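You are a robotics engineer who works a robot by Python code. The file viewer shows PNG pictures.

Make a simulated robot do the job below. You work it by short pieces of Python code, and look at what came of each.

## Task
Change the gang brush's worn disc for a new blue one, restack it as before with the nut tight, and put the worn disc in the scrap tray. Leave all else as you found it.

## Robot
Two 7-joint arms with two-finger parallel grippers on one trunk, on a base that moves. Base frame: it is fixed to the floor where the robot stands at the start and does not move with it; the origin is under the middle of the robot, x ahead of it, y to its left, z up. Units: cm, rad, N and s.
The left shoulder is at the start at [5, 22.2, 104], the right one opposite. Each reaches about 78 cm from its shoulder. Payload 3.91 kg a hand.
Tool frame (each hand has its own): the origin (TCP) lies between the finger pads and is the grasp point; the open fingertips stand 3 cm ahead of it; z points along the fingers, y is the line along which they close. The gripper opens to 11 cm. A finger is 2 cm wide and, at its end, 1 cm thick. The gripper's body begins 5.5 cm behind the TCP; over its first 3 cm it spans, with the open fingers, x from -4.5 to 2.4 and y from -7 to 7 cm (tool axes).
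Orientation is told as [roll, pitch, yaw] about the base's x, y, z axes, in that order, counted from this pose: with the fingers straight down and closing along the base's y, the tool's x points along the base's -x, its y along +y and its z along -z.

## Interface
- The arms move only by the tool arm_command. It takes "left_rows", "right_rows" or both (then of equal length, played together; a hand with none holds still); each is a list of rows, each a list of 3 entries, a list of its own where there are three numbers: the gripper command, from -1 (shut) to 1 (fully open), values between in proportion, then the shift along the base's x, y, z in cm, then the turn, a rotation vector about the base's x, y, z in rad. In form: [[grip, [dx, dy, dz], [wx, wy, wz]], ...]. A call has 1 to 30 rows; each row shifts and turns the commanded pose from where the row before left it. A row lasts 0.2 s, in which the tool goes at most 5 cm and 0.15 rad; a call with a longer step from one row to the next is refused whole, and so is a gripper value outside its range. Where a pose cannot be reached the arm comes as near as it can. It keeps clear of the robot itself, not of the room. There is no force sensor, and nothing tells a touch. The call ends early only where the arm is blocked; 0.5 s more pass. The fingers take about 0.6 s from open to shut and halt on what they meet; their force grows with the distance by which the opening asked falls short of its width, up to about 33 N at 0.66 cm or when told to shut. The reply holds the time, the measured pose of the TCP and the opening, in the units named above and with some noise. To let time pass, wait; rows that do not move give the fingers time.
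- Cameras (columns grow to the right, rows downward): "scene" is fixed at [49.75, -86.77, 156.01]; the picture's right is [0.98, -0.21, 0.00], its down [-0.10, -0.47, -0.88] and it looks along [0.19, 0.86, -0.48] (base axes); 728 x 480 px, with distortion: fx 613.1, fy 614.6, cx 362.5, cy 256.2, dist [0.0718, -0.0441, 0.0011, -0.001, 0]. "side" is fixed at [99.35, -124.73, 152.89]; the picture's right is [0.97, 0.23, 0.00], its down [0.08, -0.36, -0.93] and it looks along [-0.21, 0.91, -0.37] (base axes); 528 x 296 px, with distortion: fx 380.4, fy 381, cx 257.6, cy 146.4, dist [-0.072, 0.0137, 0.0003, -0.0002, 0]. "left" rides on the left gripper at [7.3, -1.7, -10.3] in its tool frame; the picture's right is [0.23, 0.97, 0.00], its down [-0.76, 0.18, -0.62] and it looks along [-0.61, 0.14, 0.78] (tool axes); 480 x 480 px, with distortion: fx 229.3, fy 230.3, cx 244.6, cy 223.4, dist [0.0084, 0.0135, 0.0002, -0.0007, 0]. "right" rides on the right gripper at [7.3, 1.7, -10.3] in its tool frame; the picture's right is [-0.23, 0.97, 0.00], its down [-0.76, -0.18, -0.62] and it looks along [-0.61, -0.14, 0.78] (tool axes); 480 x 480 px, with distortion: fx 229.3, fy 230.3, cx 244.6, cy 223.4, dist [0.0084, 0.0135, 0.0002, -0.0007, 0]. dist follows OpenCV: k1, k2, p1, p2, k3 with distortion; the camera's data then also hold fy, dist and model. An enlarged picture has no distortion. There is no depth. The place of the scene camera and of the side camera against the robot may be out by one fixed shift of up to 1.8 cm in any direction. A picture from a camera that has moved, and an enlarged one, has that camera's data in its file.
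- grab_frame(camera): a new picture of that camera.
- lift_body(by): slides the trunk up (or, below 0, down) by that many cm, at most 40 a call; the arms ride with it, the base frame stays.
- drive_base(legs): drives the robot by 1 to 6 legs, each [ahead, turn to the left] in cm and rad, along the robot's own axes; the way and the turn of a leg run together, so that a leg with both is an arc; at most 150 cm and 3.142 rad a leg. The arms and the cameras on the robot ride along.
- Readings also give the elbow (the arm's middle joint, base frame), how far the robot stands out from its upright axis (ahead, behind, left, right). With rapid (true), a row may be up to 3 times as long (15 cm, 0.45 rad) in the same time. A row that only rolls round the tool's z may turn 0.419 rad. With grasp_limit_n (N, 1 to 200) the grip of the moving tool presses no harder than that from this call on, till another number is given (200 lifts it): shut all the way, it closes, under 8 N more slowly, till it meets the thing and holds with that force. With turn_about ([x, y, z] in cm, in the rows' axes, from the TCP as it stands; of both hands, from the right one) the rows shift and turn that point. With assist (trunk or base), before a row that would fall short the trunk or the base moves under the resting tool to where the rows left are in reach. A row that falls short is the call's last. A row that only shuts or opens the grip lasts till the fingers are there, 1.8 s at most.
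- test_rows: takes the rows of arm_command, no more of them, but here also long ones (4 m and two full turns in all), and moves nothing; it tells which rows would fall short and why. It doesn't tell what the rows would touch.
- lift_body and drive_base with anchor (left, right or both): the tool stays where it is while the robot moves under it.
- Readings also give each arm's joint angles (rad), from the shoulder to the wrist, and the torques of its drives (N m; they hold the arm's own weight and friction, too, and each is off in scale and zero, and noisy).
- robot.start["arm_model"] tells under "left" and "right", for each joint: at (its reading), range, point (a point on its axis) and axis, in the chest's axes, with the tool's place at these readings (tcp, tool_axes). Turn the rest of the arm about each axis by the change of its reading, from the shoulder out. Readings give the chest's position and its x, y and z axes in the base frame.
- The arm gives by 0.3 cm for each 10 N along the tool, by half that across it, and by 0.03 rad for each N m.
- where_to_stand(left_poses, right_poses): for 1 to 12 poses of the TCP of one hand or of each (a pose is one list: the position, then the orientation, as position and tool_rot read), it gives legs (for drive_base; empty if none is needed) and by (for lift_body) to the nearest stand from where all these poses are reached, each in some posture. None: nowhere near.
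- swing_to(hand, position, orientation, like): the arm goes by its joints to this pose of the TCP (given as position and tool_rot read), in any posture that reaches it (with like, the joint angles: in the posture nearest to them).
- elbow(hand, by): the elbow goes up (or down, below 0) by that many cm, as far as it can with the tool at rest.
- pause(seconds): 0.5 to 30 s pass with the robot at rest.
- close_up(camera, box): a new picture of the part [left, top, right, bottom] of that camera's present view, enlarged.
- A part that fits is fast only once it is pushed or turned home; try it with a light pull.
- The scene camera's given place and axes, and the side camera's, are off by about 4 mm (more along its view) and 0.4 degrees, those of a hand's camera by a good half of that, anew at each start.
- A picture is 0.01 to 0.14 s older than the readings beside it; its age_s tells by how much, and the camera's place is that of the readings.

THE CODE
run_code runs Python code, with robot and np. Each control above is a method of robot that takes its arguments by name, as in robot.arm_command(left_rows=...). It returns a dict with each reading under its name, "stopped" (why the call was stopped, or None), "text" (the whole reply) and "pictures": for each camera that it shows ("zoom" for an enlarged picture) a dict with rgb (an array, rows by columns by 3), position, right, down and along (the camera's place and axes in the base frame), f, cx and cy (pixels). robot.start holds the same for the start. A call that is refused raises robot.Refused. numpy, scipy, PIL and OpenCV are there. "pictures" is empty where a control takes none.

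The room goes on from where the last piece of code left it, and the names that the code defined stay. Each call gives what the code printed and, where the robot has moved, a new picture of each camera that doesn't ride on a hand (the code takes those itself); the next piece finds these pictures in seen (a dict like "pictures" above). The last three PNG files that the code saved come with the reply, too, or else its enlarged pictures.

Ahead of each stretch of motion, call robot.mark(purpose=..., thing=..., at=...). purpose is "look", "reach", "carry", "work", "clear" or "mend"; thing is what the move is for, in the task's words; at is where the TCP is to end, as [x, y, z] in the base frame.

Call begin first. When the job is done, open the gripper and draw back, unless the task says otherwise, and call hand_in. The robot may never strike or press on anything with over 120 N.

Request:
begin()

```text
The code runs in /workdir/runs/start0.
time_s: 0.0
left_position: [45.59, 14.01, 122.11]
left_tool_rot: [-0.001, -0.002, 0.0]
left_finger_gap: 11.01
left_joint angles: [2.524, 0.169, -2.166, 0.775, -0.663, 2.011, -2.62]
left_joint torques: [11.98, -0.16, 1.35, -4.27, -0.02, 0.02, -0.04]
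left_elbow: [23.28, 25.75, 127.64]
right_position: [28.05, -19.54, 119.15]
right_tool_rot: [0.0, -0.003, -0.001]
right_finger_gap: 11.0
right_joint angles: [-0.12, 2.494, 0.915, 1.716, -0.501, 1.857, -2.306]
right_joint torques: [3.98, 3.31, 2.56, -4.4, 0.0, 0.01, 0.02]
right_elbow: [9.09, -39.05, 128.3]
trunk travel left (down, up): [-28.2, 20.1]
robot x, y, heading: [-0.03, -0.33, -0.002]
stands out: [50.4, 29.3, 33.0, 46.3]
chest position: [0.06, -0.11, 104.06]
chest axes: [[1.0, 0.0, 0.0], [0.0, 1.0, 0.0], [0.0, 0.0, 1.0]]
at 0 s; pictures: scene, side
```

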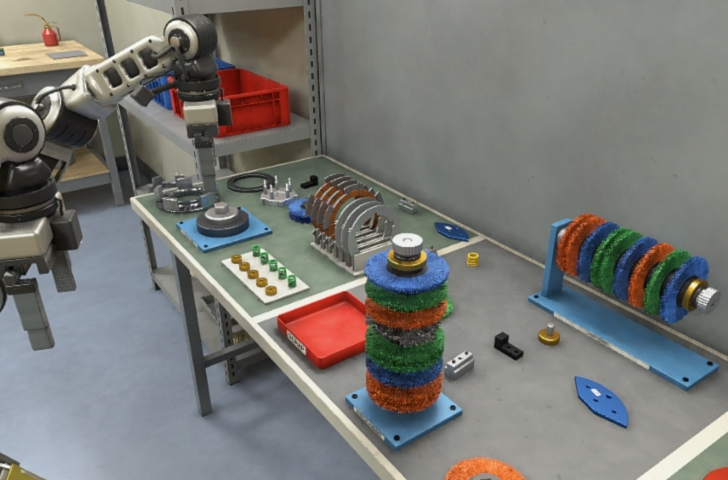

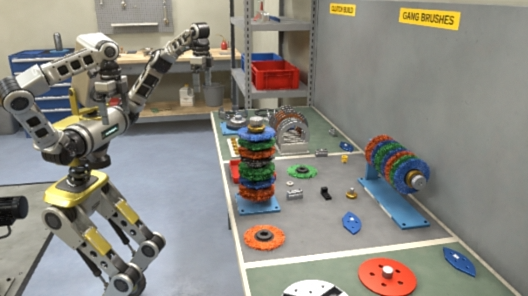

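```python
from PIL import Image
import json
print(robot.start.keys())
for k,v in robot.start.items():
    if k not in('pictures','text'): print(k, v)
for c,p in robot.start['pictures'].items():
    print(c,{k:v for k,v in p.items() if k!='rgb'})
def save(r,name,cam=None):
    p=r['pictures']
    k=cam or list(p.keys())[0]
    Image.fromarray(p[k]['rgb']).save(name+'.png')
    return p[k]
z1=save(robot.close_up(camera='scene',box=[320,220,500,460]),'z1')
z2=save(robot.close_up(camera='side',box=[200,100,380,270]),'z2')
z3=save(robot.close_up(camera='scene',box=[500,180,728,430]),'z3')
print({k:v for k,v in z1.items() if k!='rgb'}, z1['rgb'].shape)
```

```text
dict_keys(['stopped', 'text', 'time_s', 'left_position', 'left_tool_rot', 'left_finger_gap', 'left_joint angles', 'left_joint torques', 'left_elbow', 'right_position', 'right_tool_rot', 'right_finger_gap', 'right_joint angles', 'right_joint torques', 'right_elbow', 'trunk travel left (down, up)', 'robot x, y, heading', 'stands out', 'chest position', 'chest axes', 'pictures', 'arm_model'])
stopped None
time_s 0.0
left_position [45.59, 14.01, 122.11]
left_tool_rot [-0.001, -0.002, 0.0]
left_finger_gap 11.01
left_joint angles [2.524, 0.169, -2.166, 0.775, -0.663, 2.011, -2.62]
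left_joint torques [11.98, -0.16, 1.35, -4.27, -0.02, 0.02, -0.04]
left_elbow [23.28, 25.75, 127.64]
right_position [28.05, -19.54, 119.15]
right_tool_rot [0.0, -0.003, -0.001]
right_finger_gap 11.0
right_joint angles [-0.12, 2.494, 0.915, 1.716, -0.501, 1.857, -2.306]
right_joint torques [3.98, 3.31, 2.56, -4.4, 0.0, 0.01, 0.02]
right_elbow [9.09, -39.05, 128.3]
trunk travel left (down, up) [-28.2, 20.1]
robot x, y, heading [-0.03, -0.33, -0.002]
stands out [50.4, 29.3, 33.0, 46.3]
chest position [0.06, -0.11, 104.06]
chest axes [[1.0, 0.0, 0.0], [0.0, 1.0, 0.0], [0.0, 0.0, 1.0]]
arm_model {'left': {'at': [2.52392, 0.17, -2.16595, 0.77562, -0.66357, 2.00992, -2.61956], 'range': [[-1.15192, 2.96706], [-0.40143, 2.56563], [-2.56563, 2.56563], [0.03491, 2.51327], [-2.86234, 2.86234], [-2.00713, 2.00713], [-3.00197, 3.00197]], 'point': [[5.0, 15.78, 0.0], [5.0, 22.22, 0.0], [10.1, 23.74, 7.17], [23.06, 25.63, 23.49], [30.32, 22.88, 28.85], [45.68, 14.05, 37.2], [45.69, 14.05, 31.7]], 'axis': [[0.0, -1.0, 0.0], [-0.8153, 0.0, 0.5791], [-0.5707, -0.1693, -0.8035], [0.6202, 0.5525, -0.5569], [-0.7843, 0.4506, -0.4264], [0.498, 0.8672, 0.0004], [-0.0014, 0.0004, 1.0]], 'slides': [False, False, False, False, False, False, False], 'tcp': [45.71, 14.05, 18.2], 'tool_axes': [[-1.0, -0.0008, -0.0014], [-0.0008, 1.0, -0.0004], [0.0014, -0.0004, -1.0]]}, 'right': {'at': [-0.12025, 2.4939, 0.91473, 1.71548, -0.50161, 1.85703, -2.30506], 'range': [[-1.15192, 2.96706], [-0.40143, 2.56563], [-2.56563, 2.56563], [0.03491, 2.51327], [-2.86234, 2.86234], [-2.00713, 2.00713], [-3.00197, 3.00197]], 'point': [[5.0, -15.78, 0.0], [5.0, -22.22, 0.0], [5.85, -27.61, 7.07], [9.17, -38.91, 24.37], [15.47, -33.36, 28.66], [28.05, -19.41, 34.2], [28.05, -19.41, 28.7]], 'axis': [[0.0, -1.0, 0.0], [-0.9928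, 0.0, 0.1199], [0.0956, -0.6033, 0.7917], [-0.7426, 0.4865, 0.4604], [0.6422, 0.7123, 0.2832], [-0.7425, 0.6698, -0.0008], [0.0012, 0.0001, -1.0]], 'slides': [False, False, False, False, False, False, False], 'tcp': [28.07, -19.41, 15.2], 'tool_axes': [[-1.0, -0.0004, -0.0012], [-0.0004, 1.0, 0.0001], [0.0012, 0.0001, -1.0]]}}
scene {'position': array([ 49.75, -86.77, 156.01]), 'right': array([ 0.9769, -0.2137,  0.    ]), 'down': array([-0.1028, -0.47  , -0.8766]), 'along': array([ 0.1874,  0.8564, -0.4811]), 'f': 613.1, 'cx': 362.5, 'cy': 256.2, 'fy': 614.6, 'dist': array([ 0.0718, -0.0441,  0.0011, -0.001 ,  0.    ]), 'model': 'radial', 'age_s': 0.052}
right {'position': array([ 20.86, -17.73, 129.28]), 'right': array([ 2.270e-01,  9.739e-01, -4.000e-04]), 'down': array([ 0.7604, -0.1769,  0.6249]), 'along': array([ 0.6086, -0.1421, -0.7806]), 'f': 229.3, 'cx': 244.6, 'cy': 223.4, 'fy': 230.3, 'dist': array([ 0.0084,  0.0135,  0.0002, -0.0007,  0.    ]), 'model': 'radial', 'age_s': 0.017}
left {'position': array([ 38.32,  12.34, 132.52]), 'right': array([-2.298e-01,  9.733e-01, -1.000e-04]), 'down': array([0.7603, 0.1795, 0.6242]), 'along': array([ 0.6075,  0.1434, -0.7813]), 'f': 229.3, 'cx': 244.6, 'cy': 223.4, 'fy': 230.3, 'dist': array([ 0.0084,  0.0135,  0.0002, -0.0007,  0.    ]), 'model': 'radial', 'age_s': 0.032}
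side {'position': array([  99.35, -124.73,  152.89]), 'right': array([0.9741, 0.2261, 0.    ]), 'down': array([ 0.0835, -0.3596, -0.9294]), 'along': array([-0.2101,  0.9053, -0.3692]), 'f': 380.4, 'cx': 257.6, 'cy': 146.4, 'fy': 381.0, 'dist': array([-0.072 ,  0.0137,  0.0003, -0.0002,  0.    ]), 'model': 'radial', 'age_s': 0.093}
{'position': array([ 49.75, -86.77, 156.01]), 'right': array([ 0.9769, -0.2137,  0.    ]), 'down': array([-0.1028, -0.47  , -0.8766]), 'along': array([ 0.1874,  0.8564, -0.4811]), 'f': 1235.6, 'cx': 268.5, 'cy': 72.6, 'age_s': 0.052} (479, 728, 3)
at 0 s; pictures: z1.png, z2.png, z3.png
```

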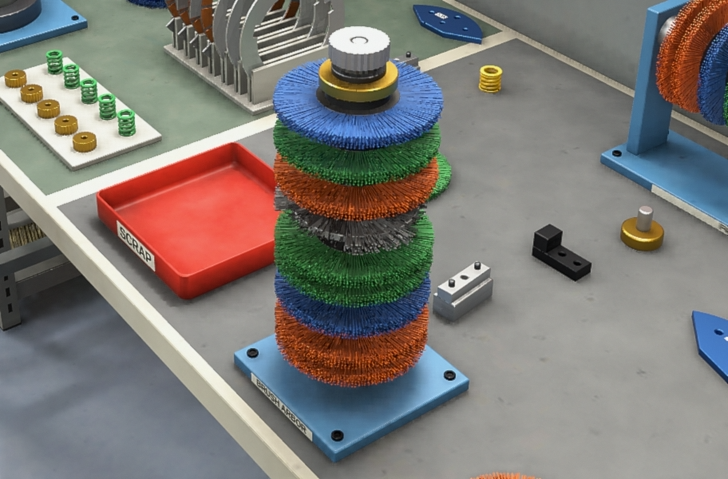

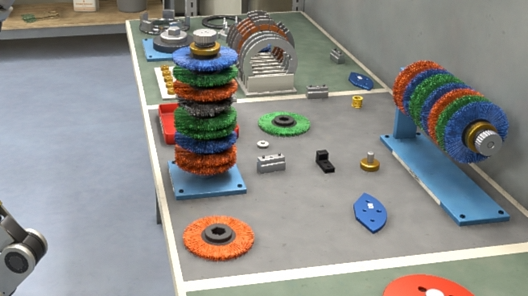

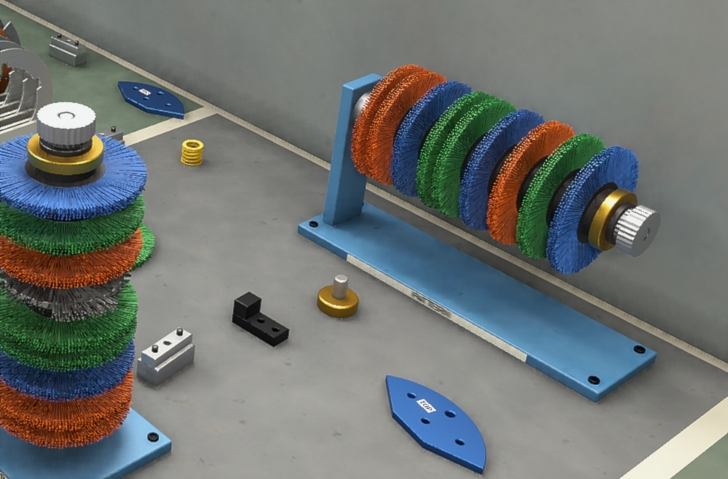

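```python
L0=save(robot.grab_frame(camera='left'),'l0')
R0=save(robot.grab_frame(camera='right'),'r0')
z4=save(robot.close_up(camera='scene',box=[345,225,465,345]),'z4')
```

```text
at 0 s; pictures: l0.png, r0.png, z4.png
```

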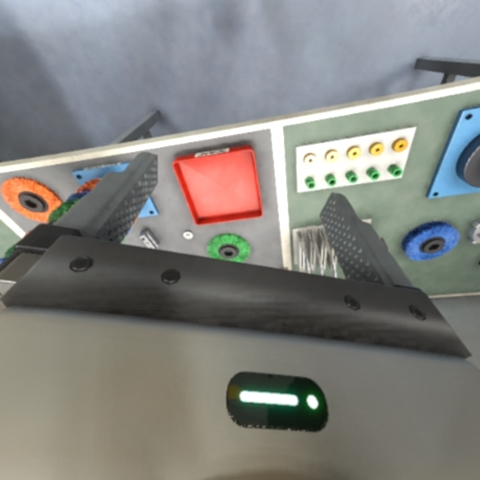

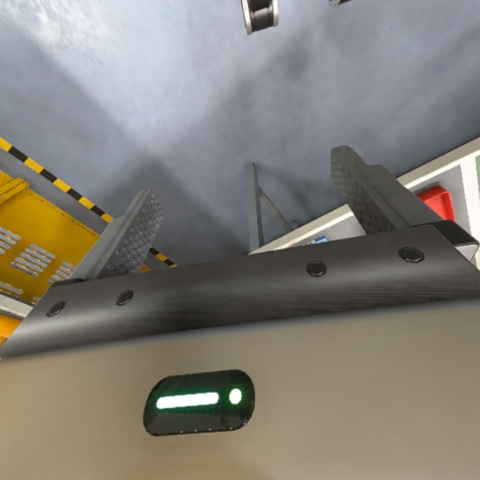

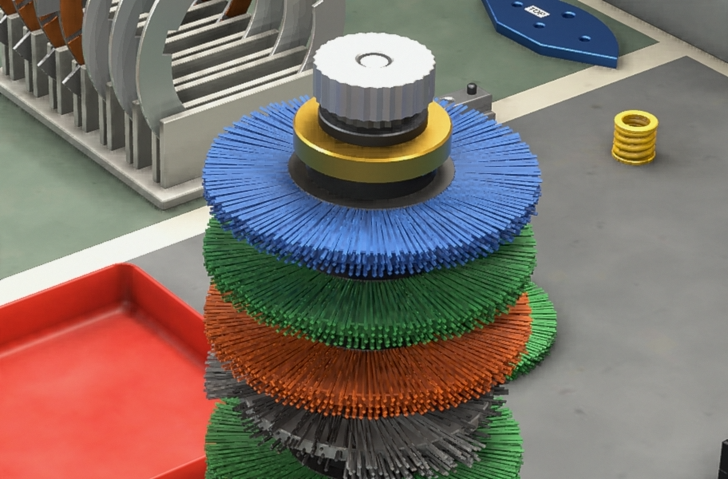

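```python
z5=save(robot.close_up(camera='side',box=[225,110,295,215]),'z5')
z6=save(robot.close_up(camera='scene',box=[345,305,465,445]),'z6')
z7=save(robot.close_up(camera='scene',box=[610,225,728,335]),'z7')
```

```text
at 0 s; pictures: z5.png, z6.png, z7.png
```

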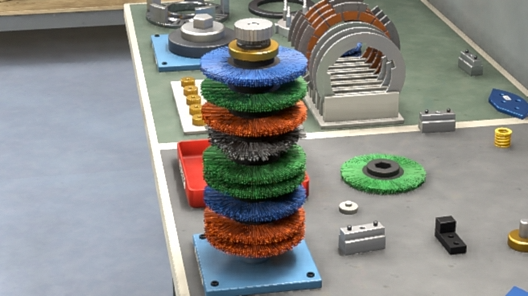

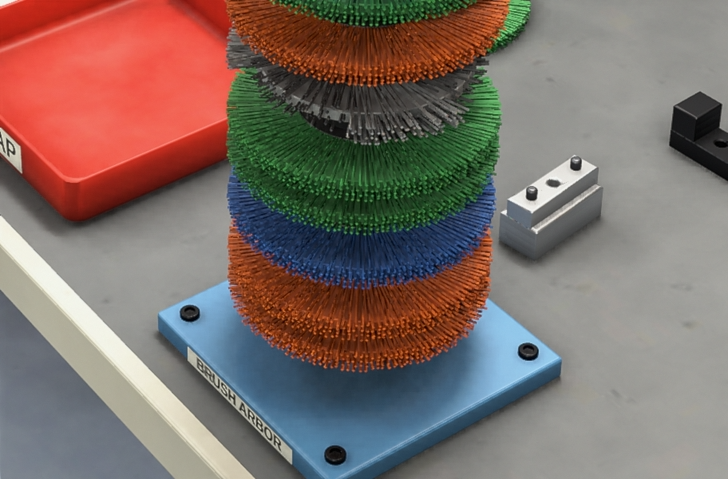

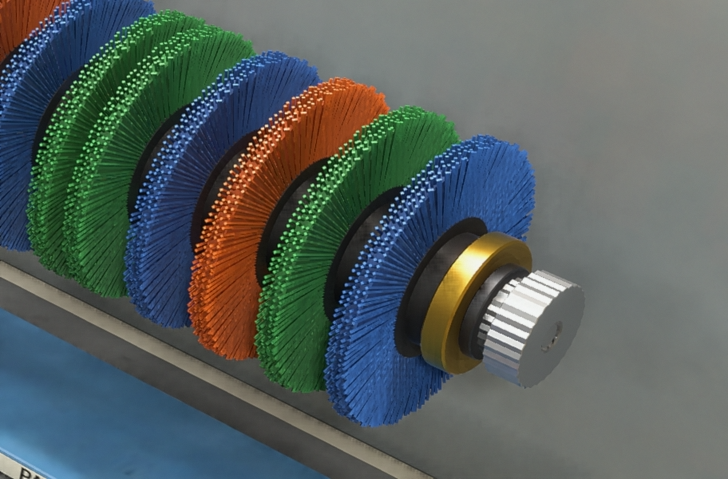

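```python
z8=save(robot.close_up(camera='left',box=[385,200,475,290]),'z8')
z9=save(robot.close_up(camera='side',box=[235,215,295,255]),'z9')
z10=save(robot.close_up(camera='scene',box=[150,140,420,300]),'z10')
```

```text
at 0 s; pictures: z8.png, z9.png, z10.png
```

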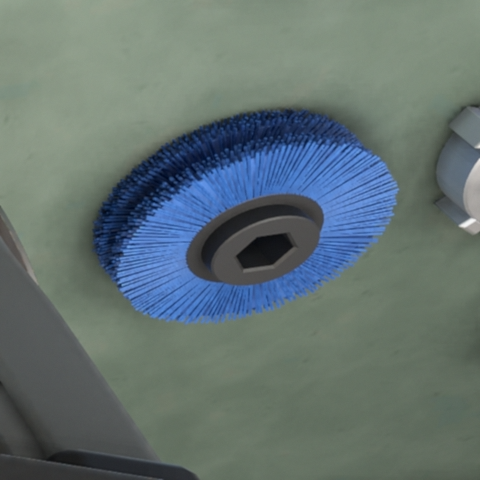

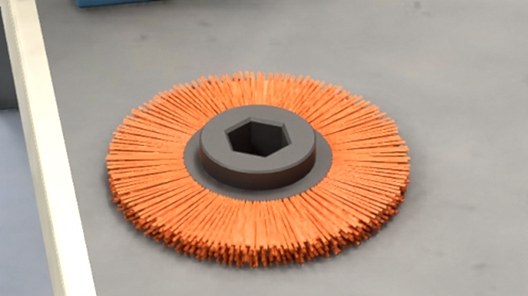

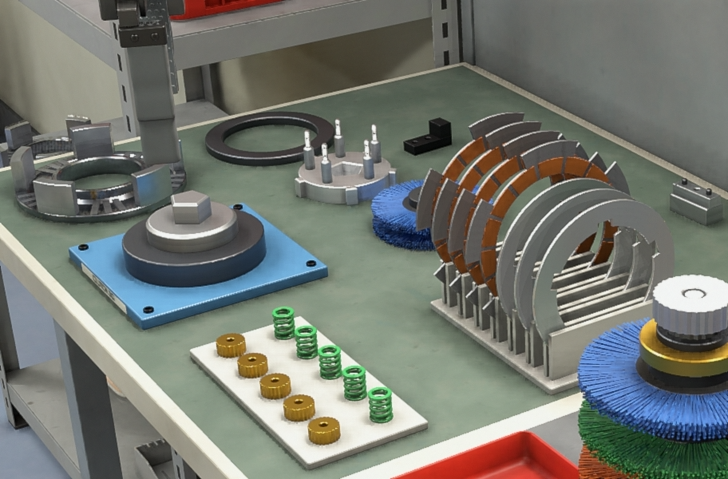

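```python
import cv2
def ray(p,u,v):
    fx=p['f']; fy=p.get('fy',fx)
    if 'dist' in p and p['dist'] is not None:
        K=np.array([[fx,0,p['cx']],[0,fy,p['cy']],[0,0,1.]])
        x,y=cv2.undistortPoints(np.array([[[u,v]]],float),K,np.array(p['dist'],float))[0,0]
    else:
        x=(u-p['cx'])/fx; y=(v-p['cy'])/fy
    d=x*np.array(p['right'])+y*np.array(p['down'])+np.array(p['along'])
    return np.array(p['position'],float), d/np.linalg.norm(d)
def proj(p,X):
    X=np.atleast_2d(np.array(X,float))-np.array(p['position'])
    c=np.stack([X@np.array(p['right']),X@np.array(p['down']),X@np.array(p['along'])],1)
    fx=p['f']; fy=p.get('fy',fx)
    K=np.array([[fx,0,p['cx']],[0,fy,p['cy']],[0,0,1.]])
    d=np.array(p.get('dist',np.zeros(5)),float)
    return cv2.projectPoints(c,np.zeros(3),np.zeros(3),K,d)[0][:,0]
def tri(*obs):
    A=np.zeros((3,3));b=np.zeros(3);R=[]
    for p,u,v in obs:
        o,d=ray(p,u,v);M=np.eye(3)-np.outer(d,d);A+=M;b+=M@o;R.append((o,d))
    X=np.linalg.solve(A,b)
    return X.round(2),[round(float(np.linalg.norm(np.cross(X-o,d))),2) for o,d in R]
def onz(p,u,v,z):
    o,d=ray(p,u,v);return (o+d*(z-o[2])/d[2]).round(2)
S=robot.start['pictures']['scene'];D=robot.start['pictures']['side']
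print('nut top',tri((z4,375,60),(z5,254,22)))
print('bolt FR',tri((z6,335,454),(z5,222,284)))
print('bolt BR',tri((z6,528,351),(z5,311,275)))
print('bolt FL',tri((z6,189,313),(z5,203,237)))
z11=save(robot.close_up(camera='scene',box=[540,205,660,310]),'z11')
z12=save(robot.close_up(camera='scene',box=[560,305,660,380]),'z12')
z13=save(robot.close_up(camera='left',box=[0,140,170,260]),'z13')
```

```text
nut top (array([ 72.74, -12.23, 116.38]), [0.36, 0.36])
bolt FR (array([ 70.22, -18.92,  85.8 ]), [0.52, 0.52])
bolt BR (array([ 80.43, -15.59,  86.66]), [0.3, 0.3])
bolt FL (array([65.38, -9.51, 86.61]), [0.33, 0.33])
at 0 s; pictures: z11.png, z12.png, z13.png
```

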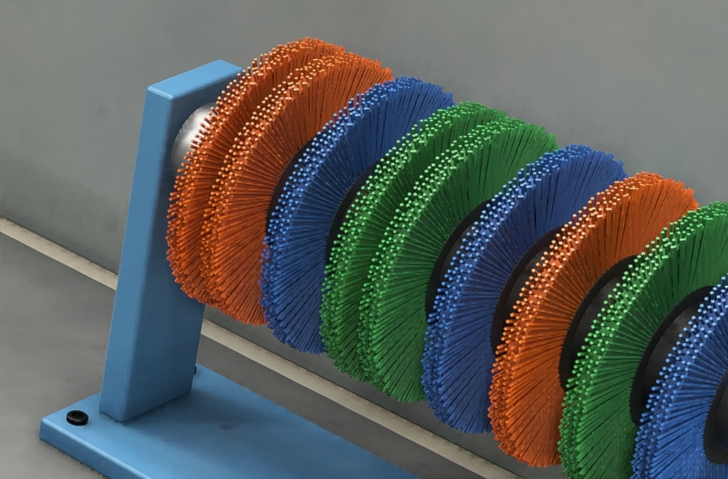

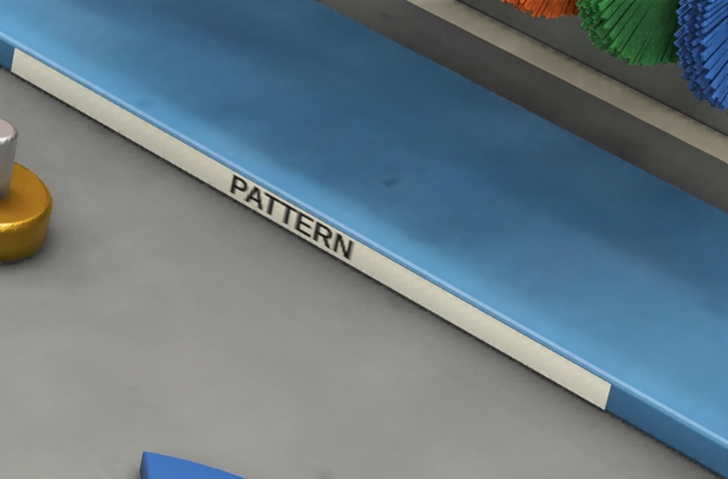

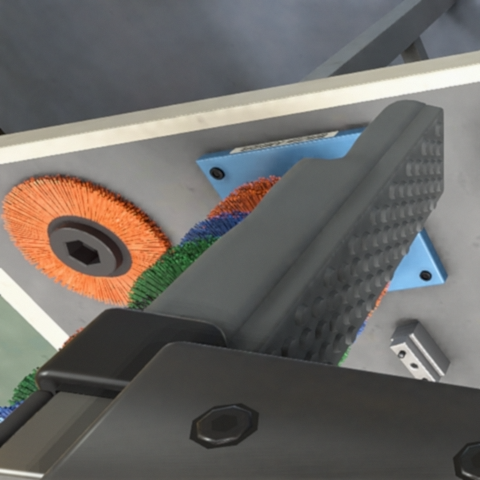

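```python
l1=save(robot.close_up(camera='left',box=[130,130,290,290]),'l1')
l2=save(robot.close_up(camera='left',box=[280,90,480,290]),'l2')
s1=save(robot.close_up(camera='side',box=[210,95,370,215]),'s1')
```

```text
at 0 s; pictures: l1.png, l2.png, s1.png
```

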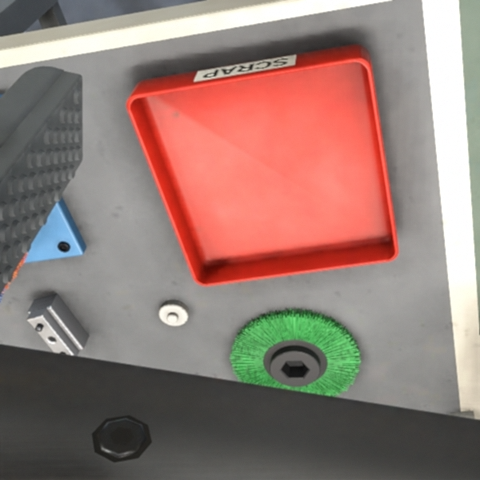

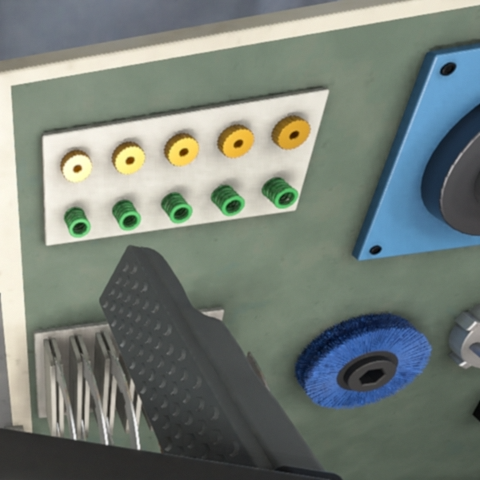

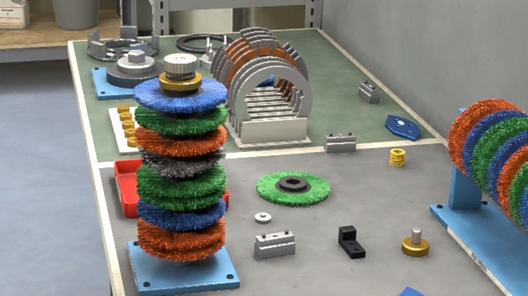

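```python
print('bolt FR L+S',tri((z6,335,454),(z13,217,173)),'L+D',tri((z5,222,284),(z13,217,173)))
print('bolt BL L+D?')
print('green disc bore',tri((l1,295,368),(z5,383,166)))
print('orange disc bore',tri((z13,83,250),(z9,258,138)))
print('white',tri((l1,173,317),(z5,348,203)))
for a,b in zip([(77,168),(128,159),(183,152),(238,144),(294,134)],[(324,425),(299,402),(275,379),(253,358),(231,339)]):
    print('gold',tri((l2,*a),(z10,*b)))
print('clutch bolt',tri((l2,448,69),(z10,148,310)),tri((l2,375,250),(z10,311,263)))
print('dowel block hole', tri((z13,415,365),(z6,553,183)))
# blue pile
for z in (86,87,88,89,90,91): print(z,onz(z8,267,251,z))
```

```text
bolt FR L+S (array([ 70.43, -18.54,  84.96]), [0.32, 0.32]) L+D (array([ 70.29, -18.04,  85.76]), [0.03, 0.03])
bolt BL L+D?
green disc bore (array([85.29, 18.64, 86.38]), [0.33, 0.33])
orange disc bore (array([ 79.68, -29.96,  86.24]), [0.28, 0.28])
white (array([81.95,  6.77, 85.8 ]), [0.34, 0.34])
gold (array([54.99, 31.19, 84.11]), [0.29, 0.29])
gold (array([53.21, 35.4 , 84.03]), [0.23, 0.23])
gold (array([51.5 , 40.  , 83.88]), [0.25, 0.25])
gold (array([49.8 , 44.61, 83.59]), [0.22, 0.22])
gold (array([47.98, 49.25, 83.2 ]), [0.17, 0.17])
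clutch bolt (array([40.33, 59.86, 81.52]), [0.11, 0.11]) (array([56.66, 65.79, 82.31]), [0.5, 0.5])
dowel block hole (array([86.33, -3.56, 86.44]), [0.45, 0.45])
86 [70.52 74.52 86.  ]
87 [69.83 73.18 87.  ]
88 [69.14 71.85 88.  ]
89 [68.44 70.51 89.  ]
90 [67.75 69.17 90.  ]
91 [67.06 67.84 91.  ]
at 0 s; pictures: none, as the robot has not moved
```

```python
a1=save(robot.close_up(camera='side',box=[0,10,280,296]),'a1')
a2=save(robot.close_up(camera='scene',box=[90,180,400,480]),'a2')
a3=save(robot.close_up(camera='right',box=[220,100,480,280]),'a3')
```

```text
at 0 s; pictures: a1.png, a2.png, a3.png
```

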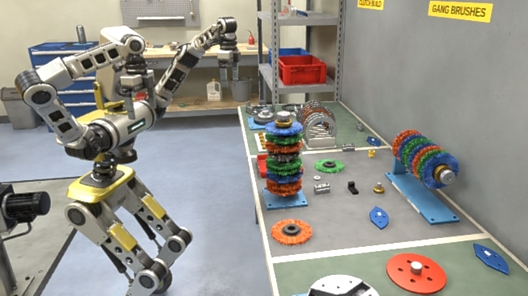

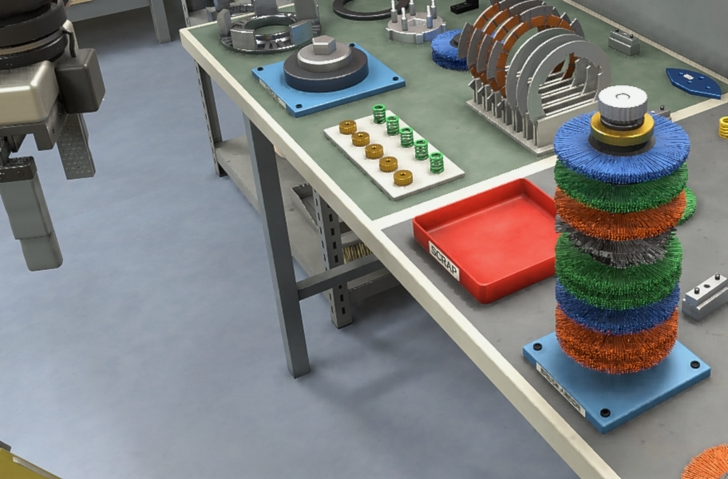

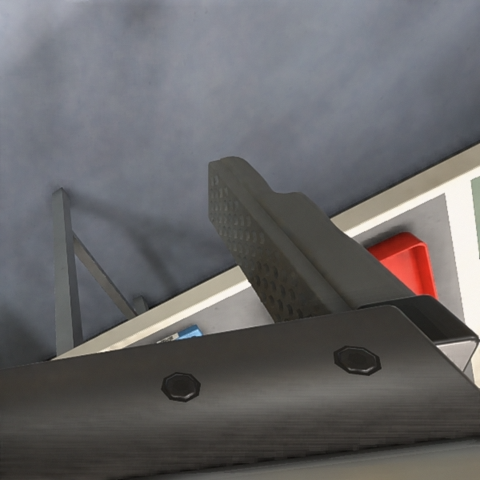

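```python
from scipy.optimize import least_squares
from scipy.spatial.transform import Rotation as Rot
print('leg L',onz(a2,300,376,0), onz(L0,417,60,0),'leg R',onz(a3,60,190,0),onz(L0,158,111,0))
obs={ 'bFR':[('S',z6,335,454),('D',z5,222,284),('L',z13,217,173)],
 'bBR':[('S',z6,528,351),('D',z5,311,275)],
 'bFL':[('S',z6,189,313),('D',z5,203,237)],
 'nut':[('S',z4,375,60),('D',z5,254,22)],
 'green':[('L',l1,295,368),('D',z5,383,166)],
 'orange':[('L',z13,83,250),('D',z9,258,138)],
 'white':[('L',l1,173,317),('D',z5,348,203)],
 'cb1':[('L',l2,448,69),('S',z10,148,310)],'cb2':[('L',l2,375,250),('S',z10,311,263)],
 'dowel':[('L',z13,415,365),('S',z6,553,183)],
 'tape':[('L',l2,12,86),('S',a2,372,221)],
 'tape2':[('R',a3,444,194),('L',l1,393,-2)][:0],
 'pl1':[('L',l2,43,132),('S',z10,308,464)],'pl2':[('L',l2,46,244),('S',z10,427,423)],'pl3':[('L',l2,328,90),('S',z10,190,348)],
}
for i,(a,b) in enumerate(zip([(77,168),(128,159),(183,152),(238,144),(294,134)],[(324,425),(299,402),(275,379),(253,358),(231,339)])):
    obs['g%d'%i]=[('L',l2,*a),('S',z10,*b)]
obs={k:v for k,v in obs.items() if v}
names=list(obs)
X0=np.array([tri(*[o[1:] for o in obs[k]])[0] for k in names])
def adj(p,d):
    R=Rot.from_rotvec(d[3:]).as_matrix();q=dict(p)
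    q['position']=np.array(p['position'])+d[:3]
    for k in('right','down','along'): q[k]=R@np.array(p[k])
    return q
def cams(x):
    sh=x[:3];c={'S':x[3:9].copy(),'D':x[9:15].copy(),'L':x[15:21].copy()}
    c['S'][:3]+=sh;c['D'][:3]+=sh;return c
def res(x):
    c=cams(x);X=x[21:].reshape(-1,3);r=[x[:3]/1.0]
    for j,(sp,sr) in enumerate([(.3,.005),(.3,.005),(.18,.004)]):
        r+= [x[3+6*j:6+6*j]/sp,x[6+6*j:9+6*j]/sr]
    for i,k in enumerate(names):
        for cn,p,u,v in obs[k]:
            r.append((proj(adj(p,c[cn]),X[i])[0]-[u,v])/1.5)
    Z=lambda k:X[names.index(k),2]
    for grp in (['bFR','bBR','bFL'],['g0','g1','g2','g3','g4'],['cb1','cb2'],['green','orange'],['pl1','pl2','pl3']):
        r.append(np.array([(Z(k)-Z(grp[0]))/.03 for k in grp[1:]]))
    r.append(np.array([(Z('cb1')-Z('bFR'))/.4,(Z('pl1')-Z('tape')-.5)/.3,(Z('bFR')-Z('tape')-1.4)/.5]))
    return np.concatenate(r)
sol=least_squares(res,np.r_[np.zeros(21),X0.ravel()],loss='soft_l1')
np.set_printoptions(precision=3,suppress=True,linewidth=150)
print(sol.cost,cams(sol.x))
for k,X in zip(names,sol.x[21:].reshape(-1,3)):print(k,X)
CC=cams(sol.x)
```

```text
leg L [30.67 87.79  0.  ] [28.5  92.58  0.  ] leg R [ 78.19 -26.6    0.  ] [ 77.99 -25.44   0.  ]
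7.214115650277897 {'S': array([-0.02 ,  0.533,  0.857,  0.006,  0.002,  0.002]), 'D': array([ 0.03 ,  0.443,  0.736, -0.002, -0.001, -0.002]), 'L': array([-0.   , -0.014, -0.02 , -0.001,  0.   , -0.   ])}
bFR [ 69.884 -17.77   86.229]
bBR [ 80.649 -13.26   86.231]
bFL [65.276 -7.086 86.229]
nut [ 72.768 -10.349 116.702]
green [85.431 18.712 86.596]
orange [ 79.657 -29.658  86.595]
white [82.035  6.868 86.113]
cb1 [40.223 55.584 85.99 ]
cb2 [55.716 62.11  85.99 ]
dowel [85.534 -3.114 87.818]
tape [49.617 22.863 84.813]
pl1 [52.583 26.621 85.436]
pl2 [62.745 30.877 85.435]
pl3 [43.863 47.964 85.438]
g0 [54.323 30.154 86.793]
g1 [52.591 34.123 86.794]
g2 [50.915 38.38  86.795]
g3 [49.246 42.518 86.794]
g4 [47.452 46.547 86.792]
at 0 s; pictures: none, as the robot has not moved
```

```python
z4a=adj(z4,CC['S']);z5a=adj(z5,CC['D']);z6a=adj(z6,CC['S']);z9a=adj(z9,CC['D']);z7a=adj(z7,CC['S']);z11a=adj(z11,CC['S'])
def circ(c,r,n=90,ax=(0,0,1)):
    ax=np.array(ax,float);ax/=np.linalg.norm(ax)
    e1=np.cross(ax,[1,0.1,0]);e1/=np.linalg.norm(e1);e2=np.cross(ax,e1)
    t=np.linspace(0,2*np.pi,n)[:,None]
    return np.array(c)+r*(np.cos(t)*e1+np.sin(t)*e2)
def overlay(p,curves,name,sc=1.5,crop=None):
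    im=cv2.resize(p['rgb'],None,fx=sc,fy=sc,interpolation=cv2.INTER_CUBIC).copy()
    cols=[(255,0,0),(255,255,0),(0,255,255),(255,0,255),(255,255,255)]
    for i,c in enumerate(curves):
        uv=(proj(p,c)+.5)*sc-.5
        cv2.polylines(im,[np.round(uv*16).astype(np.int32)],False,cols[i%5],1,cv2.LINE_AA,4)
    if crop is not None:
        l,t,r,b=[int(v*sc) for v in crop]; im=im[t:b,l:r]
    Image.fromarray(im).save(name+'.png')
A=np.array([72.77,-10.35])
def front(p,u,v,r,A):
    # height at which the ray meets the cylinder of radius r (near side)
    o,d=ray(p,u,v);q=o[:2]-A;a=d[:2]@d[:2];b=q@d[:2];c=q@q-r*r
    t=(-b-np.sqrt(b*b-a*c))/a;return round(o[2]+t*d[2],2)
def rad(p,u,v,A):
    o,d=ray(p,u,v);q=o[:2]-A;t=-(q@d[:2])/(d[:2]@d[:2]);X=o+t*d
    return round(np.linalg.norm(X[:2]-A),2),round(X[2],2)
for n,a,b in [('nut',(313,62),(436,62)),('washer',(319,118),(429,118)),('collar',(294,125),(452,125)),('flange',(288,165),(456,165)),('disc',(202,172),(542,172))]:
    print(n,rad(z4a,*a,A),rad(z4a,*b,A))
print('nut',front(z4a,375,88,2.15,A),front(z4a,375,122,2.15,A))
print('washer',front(z4a,374,137,1.95,A),front(z4a,374,147,1.95,A))
print('collar',front(z4a,373,161,2.85,A),front(z4a,373,182,2.85,A))
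print('hub',front(z4a,373,198,2.3,A),'flange',front(z4a,373,208,3.05,A))
print('rims',[front(z4a,372,v,6.2,A) for v in (255,277,327,348,396,416)])
print('rims2',[front(z6a,362,v,6.2,A) for v in (68,85,183,200,214,232,268,285,322,340,352,370)])
c=onz(z9a,258,138,86.8);print('orange',c,[onz(z9a,*q,86.8) for q in [(201,138),(315,138),(225,132),(250,118),(283,123),(291,143),(265,157),(233,152)]],[onz(z9a,*q,86.2) for q in [(107,163),(411,163),(184,158),(333,158)]])
print(front(z9a,258,173,2.3,c[:2]),front(z9a,258,190,2.3,c[:2]))
```

```text
nut (np.float64(2.23), np.float64(116.57)) (np.float64(2.19), np.float64(116.74))
washer (np.float64(1.96), np.float64(114.27)) (np.float64(2.04), np.float64(114.44))
collar (np.float64(2.87), np.float64(113.97)) (np.float64(2.89), np.float64(114.21))
flange (np.float64(3.07), np.float64(112.29)) (np.float64(3.11), np.float64(112.56))
disc (np.float64(6.25), np.float64(112.07)) (np.float64(6.25), np.float64(112.6))
nut 116.68 115.32
washer 114.6 114.19
collar 114.12 113.26
hub 112.28 flange 112.3
rims [np.float64(112.25), np.float64(111.35), np.float64(109.28), np.float64(108.39), np.float64(106.33), np.float64(105.46)]
rims2 [np.float64(106.23), np.float64(105.38), np.float64(100.27), np.float64(99.36), np.float64(98.6), np.float64(97.61), np.float64(95.61), np.float64(94.65), np.float64(92.53), np.float64(91.48), np.float64(90.77), np.float64(89.7)]
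orange [ 79.72 -29.97  86.8 ] [array([ 77.44, -30.49,  86.8 ]), array([ 82.  , -29.44,  86.8 ]), array([ 78.31, -29.86,  86.8 ]), array([ 79.1 , -28.65,  86.8 ]), array([ 80.51, -28.69,  86.8 ]), array([ 81.11, -30.  ,  86.8 ]), array([ 80.27, -31.19,  86.8 ]), array([ 78.93, -31.15,  86.8 ])] [array([ 73.9 , -32.22,  86.2 ]), array([ 86.  , -29.42,  86.2 ]), array([ 76.88, -31.17,  86.2 ]), array([ 82.83, -29.8 ,  86.2 ])]
86.72 85.9
at 0 s; pictures: none, as the robot has not moved
```

```python
AM=robot.start['arm_model']
def fk(h,q,full=False):
    m=AM[h];R=np.eye(3);t=np.zeros(3);pts=[];axs=[]
    for i in range(7):
        p=R@np.array(m['point'][i])+t;a=R@np.array(m['axis'][i]);a=a/np.linalg.norm(a)
        pts.append(p);axs.append(a)
        Q=Rot.from_rotvec(a*(q[i]-m['at'][i])).as_matrix()
        R=Q@R;t=Q@(t-p)+p
    P=R@np.array(m['tcp'])+t;T=R@np.array(m['tool_axes']).T
    return (P,T,np.array(pts),np.array(axs)) if full else (P,T)
def ik(h,P,T,q0,w=0.02):
    lo,hi=np.array(AM[h]['range']).T;mid=(lo+hi)/2
    def f(q):
        p,t=fk(h,q);return np.r_[(p-P),20*Rot.from_matrix(t@T.T).as_rotvec(),w*(q-q0),0.3*((q-mid)/((hi-lo)/2))**6]
    s=least_squares(f,np.clip(q0,lo+1e-3,hi-1e-3),bounds=(lo,hi),max_nfev=60)
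    return s.x,np.linalg.norm(s.fun[:6]),np.min(np.minimum(s.x-lo,hi-s.x))
R0m=np.diag([-1.,1,-1])
def Rt(psi,th):
    psi=np.radians(psi);th=np.radians(th);s,c=np.sin(th),np.cos(th)
    z=np.array([s*np.cos(psi),s*np.sin(psi),-c]);x=np.array([c*np.cos(psi),c*np.sin(psi),s])
    return np.stack([x,np.cross(z,x),z],1)
def rpy2R(r): return Rot.from_euler('xyz',r).as_matrix()@R0m
def R2rpy(R): return Rot.from_matrix(R@R0m.T).as_euler('xyz')
BA=np.radians(23);U=np.array([np.cos(BA),np.sin(BA),0]);V=np.array([-np.sin(BA),np.cos(BA),0])
uv=lambda X:np.array([np.dot(X[:2],U[:2]),np.dot(X[:2],V[:2])]).round(1)
W=lambda u,v,z:u*U+v*V+np.array([0,0,z])
def ortho(p,u0,u1,v0,v1,z,k=7):
    us=np.arange(u1,u0,-1/k);vs=np.arange(v1,v0,-1/k)
    uu,vv=np.meshgrid(us,vs,indexing='ij');X=uu[...,None]*U+vv[...,None]*V+[0,0,z]
    m=proj(p,X.reshape(-1,3)).reshape(uu.shape+(2,)).astype(np.float32)
    im=cv2.remap(p['rgb'],m[...,0],m[...,1],cv2.INTER_CUBIC).copy()
    for u in range(int(np.ceil(u0/10))*10,int(u1),10):
        y=int((u1-u)*k);cv2.line(im,(0,y),(im.shape[1],y),(255,255,0),1);cv2.putText(im,str(u),(2,y-2),0,.4,(255,255,0))
    for v in range(int(np.ceil(v0/10))*10,int(v1),10):
        x=int((v1-v)*k);cv2.line(im,(x,0),(x,im.shape[0]),(255,255,0),1);cv2.putText(im,str(v),(x+2,12),0,.4,(255,255,0))
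    return im
Image.fromarray(ortho(s1 if 0 else adj(z2,CC['D']),45,115,-80,10,85,8)).save('o1.png')
Image.fromarray(ortho(adj(S,CC['S']),45,120,-70,70,85,7)).save('o2.png')
Image.fromarray(ortho(L0,45,120,-70,70,85,7)).save('o3.png')
```

```text
at 0 s; pictures: o1.png, o2.png, o3.png
```

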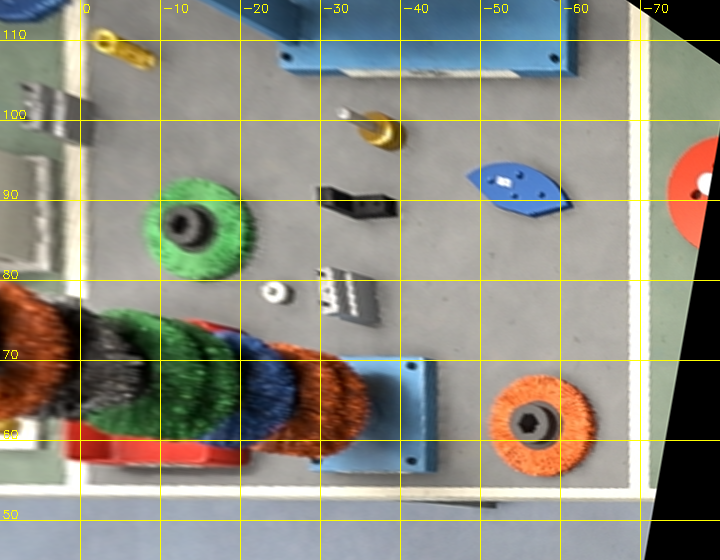

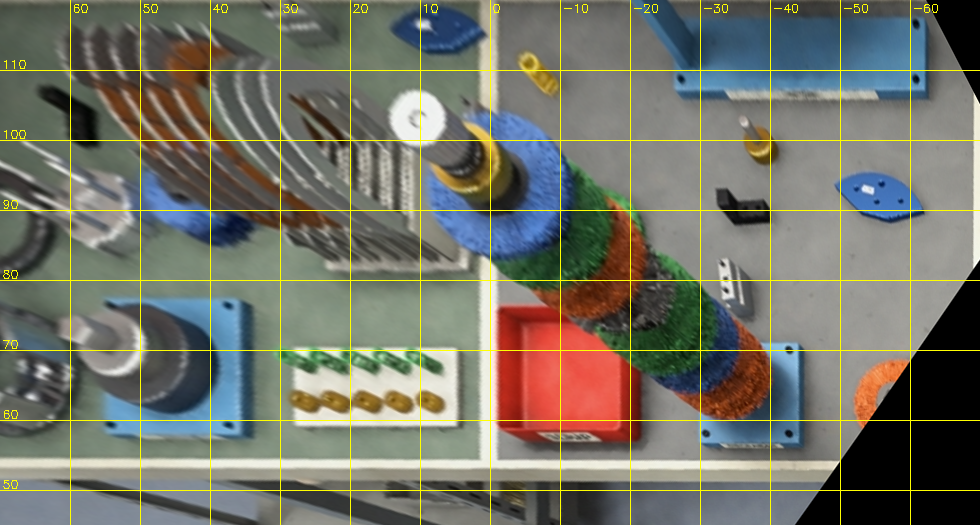

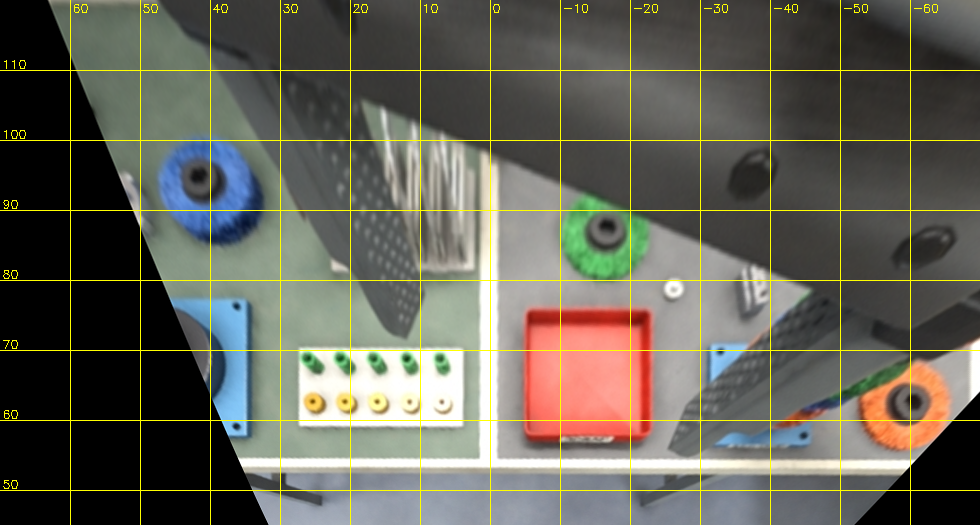

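```python
def chest(bu,bv,hd,zc):
    return W(bu,bv,zc),Rot.from_euler('z',np.radians(hd)).as_matrix()
qR=np.array([0.6,0.8,0.5,1.5,0,0.8,0]);qL=np.array([0.6,0.8,-0.5,1.5,0,0.8,0])
rng=np.random.default_rng(0)
def best(h,P,T,ch,n=4):
    c,Rc=ch;p=Rc.T@(P-c);t=Rc.T@T;out=[]
    lo,hi=np.array(AM[h]['range']).T
    for i in range(n):
        q0=(qR if h=='right' else qL) if i==0 else (np.array(AM[h]['at'])*[1,1,1,1,1,1,0] if i==1 else rng.uniform(lo,hi)*.7)
        q,e,m=ik(h,p,t,q0);el=Rc@fk(h,q,True)[2][3]+c
        out.append((e>0.1,-m,q,e,el))
    out.sort(key=lambda o:o[:2]);o=out[0]
    return 'err %.2f marg %.2f'%(o[3],-o[1]),o[2].round(2),uv(o[4]),round(o[4][2])
for st in [(22,-8,23,114),(24,-9,23,116)]:
    ch=chest(*st);print(st)
    for n,h,P,T in [('nut','right',W(63,-38,118.5),Rt(23,0)),('nut up','right',W(63,-38,123),Rt(23,0)),('nut park','right',W(70,-67,88),Rt(23,0)),
      ('disc top','right',W(62,-39,121),Rt(23+35,55)),('disc low','right',W(62,-39,105),Rt(23+35,55)),('park','right',W(76.5,-55,88),Rt(23+15,55)),('park high','right',W(76.5,-55,120),Rt(23+15,55)),
      ('tray','right',W(65,-13,89),Rt(23+20,50)),('blue','left',W(89,37.5,90),Rt(23+10,55)),('L top','left',W(62,-36,121),Rt(23-50,55)),('L low','left',W(62,-36,105),Rt(23-50,55))]:
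        print(' ',n,*best(h,P,T,ch))
```

```text
(22, -8, 23, 114)
  nut err 0.00 marg 0.24 [-0.45  2.33  0.77  1.6  -0.9   1.7   0.53] [ 37.7 -50.9] 133
  nut up err 0.01 marg 0.17 [-0.43  2.39  0.8   1.46 -0.85  1.8   0.48] [ 37.7 -49.4] 134
  nut park err 0.00 marg 0.57 [ 1.38  1.   -1.5   0.62 -1.56  1.44 -0.39] [ 44.4 -54.2] 111
  disc top err 0.00 marg 0.45 [ 0.54  1.88 -0.06  2.06 -0.93  0.91 -0.18] [ 24.1 -58.6] 123
  disc low err 0.00 marg 0.25 [ 0.7   1.88 -0.77  2.26 -1.14  0.45 -0.33] [ 23.1 -59. ] 121
  park err 0.00 marg 1.11 [ 0.35  1.17 -0.45  1.4  -1.52  0.54 -0.51] [ 33.  -57.3] 103
  park high err 0.00 marg 0.60 [-0.39  1.97  0.54  1.36 -0.95  0.84 -0.34] [ 33.3 -57.3] 125
  tray err 0.02 marg 0.02 [ 1.49  0.58 -1.99  2.2  -2.85  1.19  1.68] [ 52.7 -45.1] 111
  blue err 0.00 marg 0.74 [ 1.41  0.91 -1.78  1.05  0.92 -0.39 -2.27] [46.4 36.5] 110
  L top err 0.01 marg 0.14 [ 2.18 -0.26 -1.56  1.3  -1.69  0.9   0.95] [50.1  4.7] 130
  L low err 0.01 marg 0.14 [ 1.71 -0.26 -1.63  1.49 -2.29  0.96  1.19] [54.9  4.6] 118
(24, -9, 23, 116)
  nut err 0.00 marg 0.28 [-0.41  2.28  0.74  1.74 -0.9   1.64  0.6 ] [ 38.5 -52.9] 134
  nut up err 0.00 marg 0.22 [-0.37  2.35  0.77  1.62 -0.84  1.74  0.55] [ 38.3 -51.5] 136
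  nut park err 0.00 marg 0.57 [ 1.2   1.11 -1.27  0.83 -1.67  1.44 -0.29] [ 43.3 -57. ] 111
  disc top err 0.00 marg 0.34 [ 0.04  1.46  0.68  2.18 -1.28  1.25  0.07] [ 30.6 -60.9] 114
  disc low err 0.00 marg 0.16 [-0.33  1.02  0.64  2.35 -1.66  1.15 -0.15] [ 25.9 -57.3] 102
  park err 0.00 marg 1.04 [ 0.23  1.21 -0.42  1.47 -1.52  0.45 -0.48] [ 33.3 -58.7] 105
  park high err 0.00 marg 0.68 [-0.25  1.88  0.43  1.52 -1.07  0.81 -0.25] [ 33.2 -59.3] 125
  tray err 0.01 marg 0.06 [-0.17 -0.3  -0.37  2.21 -0.21 -1.26  2.94] [ 26.  -21.9] 88
  blue err 0.00 marg 0.53 [ 1.2   0.97 -1.49  1.11 -2.33  0.42  0.81] [46.2 36.7] 109
  L top err 0.00 marg 0.18 [ 2.17 -0.22 -1.56  1.44 -1.79  0.92  1.08] [52.7  4.8] 132
  L low err 0.00 marg 0.16 [ 1.69 -0.24 -1.66  1.59 -2.37  1.    1.29] [57.2  4.1] 119
at 0 s; pictures: none, as the robot has not moved
```

```python
print([onz(R0,*q,0) for q in [(0,140),(175,265)]],[onz(R0,*q,10) for q in [(0,170),(100,238)]])
print([onz(R0,*q,60) for q in [(0,170),(100,238)]])
ch=chest(22.5,-10.5,20,114)
for n,h,P,T in [('nut','right',W(63,-38,118.5),Rt(23,0)),('nut park','right',W(64,-70,88),Rt(23,0)),
      ('disc top','right',W(62,-39,121),Rt(23+35,55)),('disc low','right',W(62,-39,107),Rt(23+35,55)),('park','right',W(76.5,-55,88),Rt(23+15,55)),
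      ('tray','left',W(65,-12,89),Rt(23-25,50)),('blue','left',W(89,37.5,90),Rt(23+10,55)),('L top','left',W(62,-36,121),Rt(23-45,55)),('L low','left',W(62,-36,105),Rt(23-45,55))]:
        print(' ',n,*best(h,P,T,ch,6))
```

```text
[array([  34.62, -158.29,    0.  ]), array([ 151.91, -108.52,    0.  ])] [array([  46.95, -161.71,   10.  ]), array([ 103.64, -140.58,   10.  ])]
[array([  36.01, -101.36,   60.  ]), array([ 68.94, -89.09,  60.  ])]
  nut err 0.00 marg 0.25 [ 2.48  0.79 -2.07  1.59 -0.96  1.76  0.65] [ 39.6 -53.6] 131
  nut park err 0.00 marg 0.61 [ 1.4   1.21 -1.58  1.   -1.53  1.4  -0.26] [ 37.1 -60.7] 112
  disc top err 0.00 marg 0.42 [ 0.15  1.84  0.37  2.1  -1.02  0.9  -0.04] [ 25.4 -61.4] 123
  disc low err 0.00 marg 0.22 [-0.18  1.39  0.43  2.3  -1.55  0.91  0.02] [ 25.8 -62.4] 109
  park err 0.00 marg 1.05 [ 0.4   1.06 -0.43  1.46 -1.74  0.61 -0.36] [ 32.7 -58.8] 101
  tray err 0.00 marg 0.37 [ 1.09  0.51 -1.58  2.14  0.24 -1.34 -1.81] [53.1 23. ] 101
  blue err 0.00 marg 0.70 [ 1.29  1.04 -1.59  1.07 -2.16  0.39  0.7 ] [46.1 35.2] 109
  L top err 0.00 marg 0.25 [ 2.19 -0.15 -1.55  1.46 -1.79  1.01  1.13] [52.   3.9] 131
  L low err 0.00 marg 0.23 [ 1.8  -0.17 -1.69  1.65 -2.31  1.05  1.41] [56.5  3. ] 120
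at 0 s; pictures: none, as the robot has not moved
```

```python
robot.mark(purpose='reach',thing="the gang brush's nut",at=[72.8,-10.3,118.5])
r=robot.lift_body(by=10)
print(r['text'])
r=robot.drive_base(legs=[[14,-0.17],[11,0.52]])
print(r['text'])
last=r
L1=save(robot.grab_frame(camera='left'),'l_1')
R1=save(robot.grab_frame(camera='right'),'r_1')
```

```text
time_s: 1.8
left_position: [45.64, 14.05, 132.06]
left_tool_rot: [-0.001, -0.002, 0.0]
left_finger_gap: 11.01
left_joint angles: [2.524, 0.171, -2.164, 0.778, -0.665, 2.009, -2.618]
left_joint torques: [12.87, -0.57, 1.18, -4.48, 0.01, 0.08, -0.07]
left_elbow: [22.93, 25.71, 137.61]
right_position: [28.07, -19.38, 129.08]
right_tool_rot: [0.0, -0.001, -0.001]
right_finger_gap: 11.0
right_joint angles: [-0.119, 2.494, 0.913, 1.714, -0.501, 1.857, -2.307]
right_joint torques: [4.51, 3.78, 2.91, -4.71, 0.08, 0.12, -0.05]
right_elbow: [9.21, -38.79, 138.35]
trunk travel left (down, up): [-38.2, 10.1]
robot x, y, heading: [-0.03, -0.33, -0.002]
stands out: [50.4, 29.3, 33.0, 46.3]
chest position: [0.08, 0.06, 113.96]
chest axes: [[1.0, 0.0, -0.0001], [0.0, 1.0, 0.0001], [0.0001, -0.0001, 1.0]]
time_s: 4.9
left_position: [62.49, 29.46, 132.15]
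left_tool_rot: [0.001, -0.001, 0.37]
left_finger_gap: 11.01
left_joint angles: [2.522, 0.169, -2.162, 0.768, -0.667, 2.014, -2.621]
left_joint torques: [11.96, 0.01, 1.2, -3.85, -0.03, -0.04, -0.05]
left_elbow: [37.34, 32.18, 137.24]
right_position: [58.15, -8.09, 129.11]
right_tool_rot: [-0.001, -0.002, 0.37]
right_finger_gap: 11.0
right_joint angles: [-0.119, 2.496, 0.913, 1.712, -0.501, 1.857, -2.307]
right_joint torques: [4.2, 2.91, 2.7, -4.33, 0.01, -0.02, 0.03]
right_elbow: [47.57, -33.0, 138.27]
trunk travel left (down, up): [-38.1, 10.1]
robot x, y, heading: [24.65, -0.18, 0.371]
stands out: [50.4, 29.3, 33.0, 46.2]
chest position: [24.85, -0.14, 114.01]
chest axes: [[0.9328, 0.3605, -0.0002], [-0.3605, 0.9328, -0.0002], [0.0001, 0.0003, 1.0]]
at 5 s; pictures: scene, side, l_1.png, r_1.png
```

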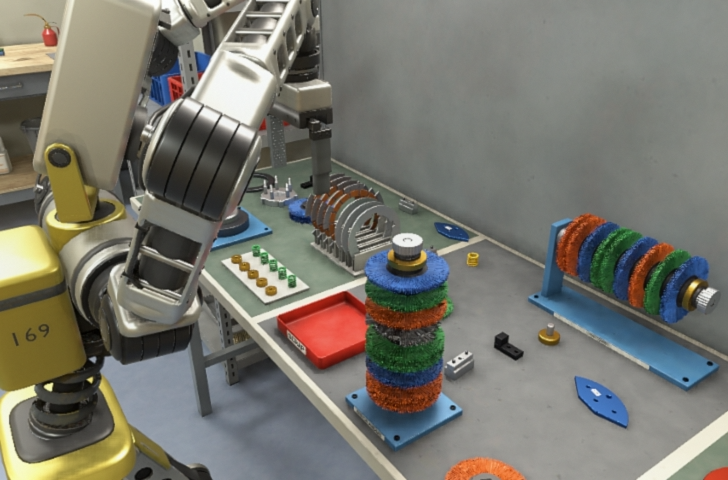

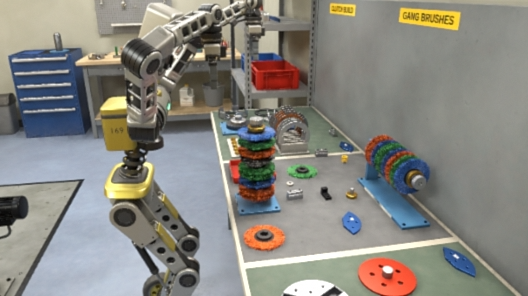

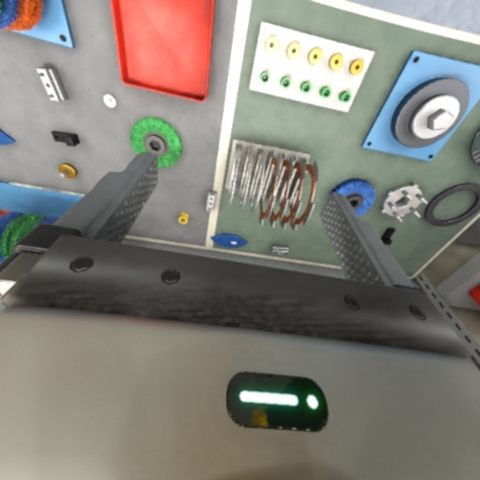

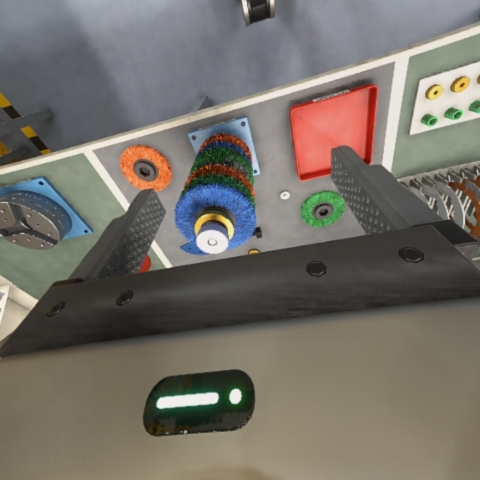

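```python
g=robot.grab_frame(camera='right');print(g.keys());print(g['text'])
b1=save(robot.close_up(camera='right',box=[170,175,260,265]),'b1')
b2=save(robot.close_up(camera='right',box=[110,100,350,240]),'b2')
b3=save(robot.close_up(camera='left',box=[310,155,400,245]),'b3')
```

```text
dict_keys(['stopped', 'text', 'taken', 'pictures'])
taken
at 5 s; pictures: b1.png, b2.png, b3.png
```

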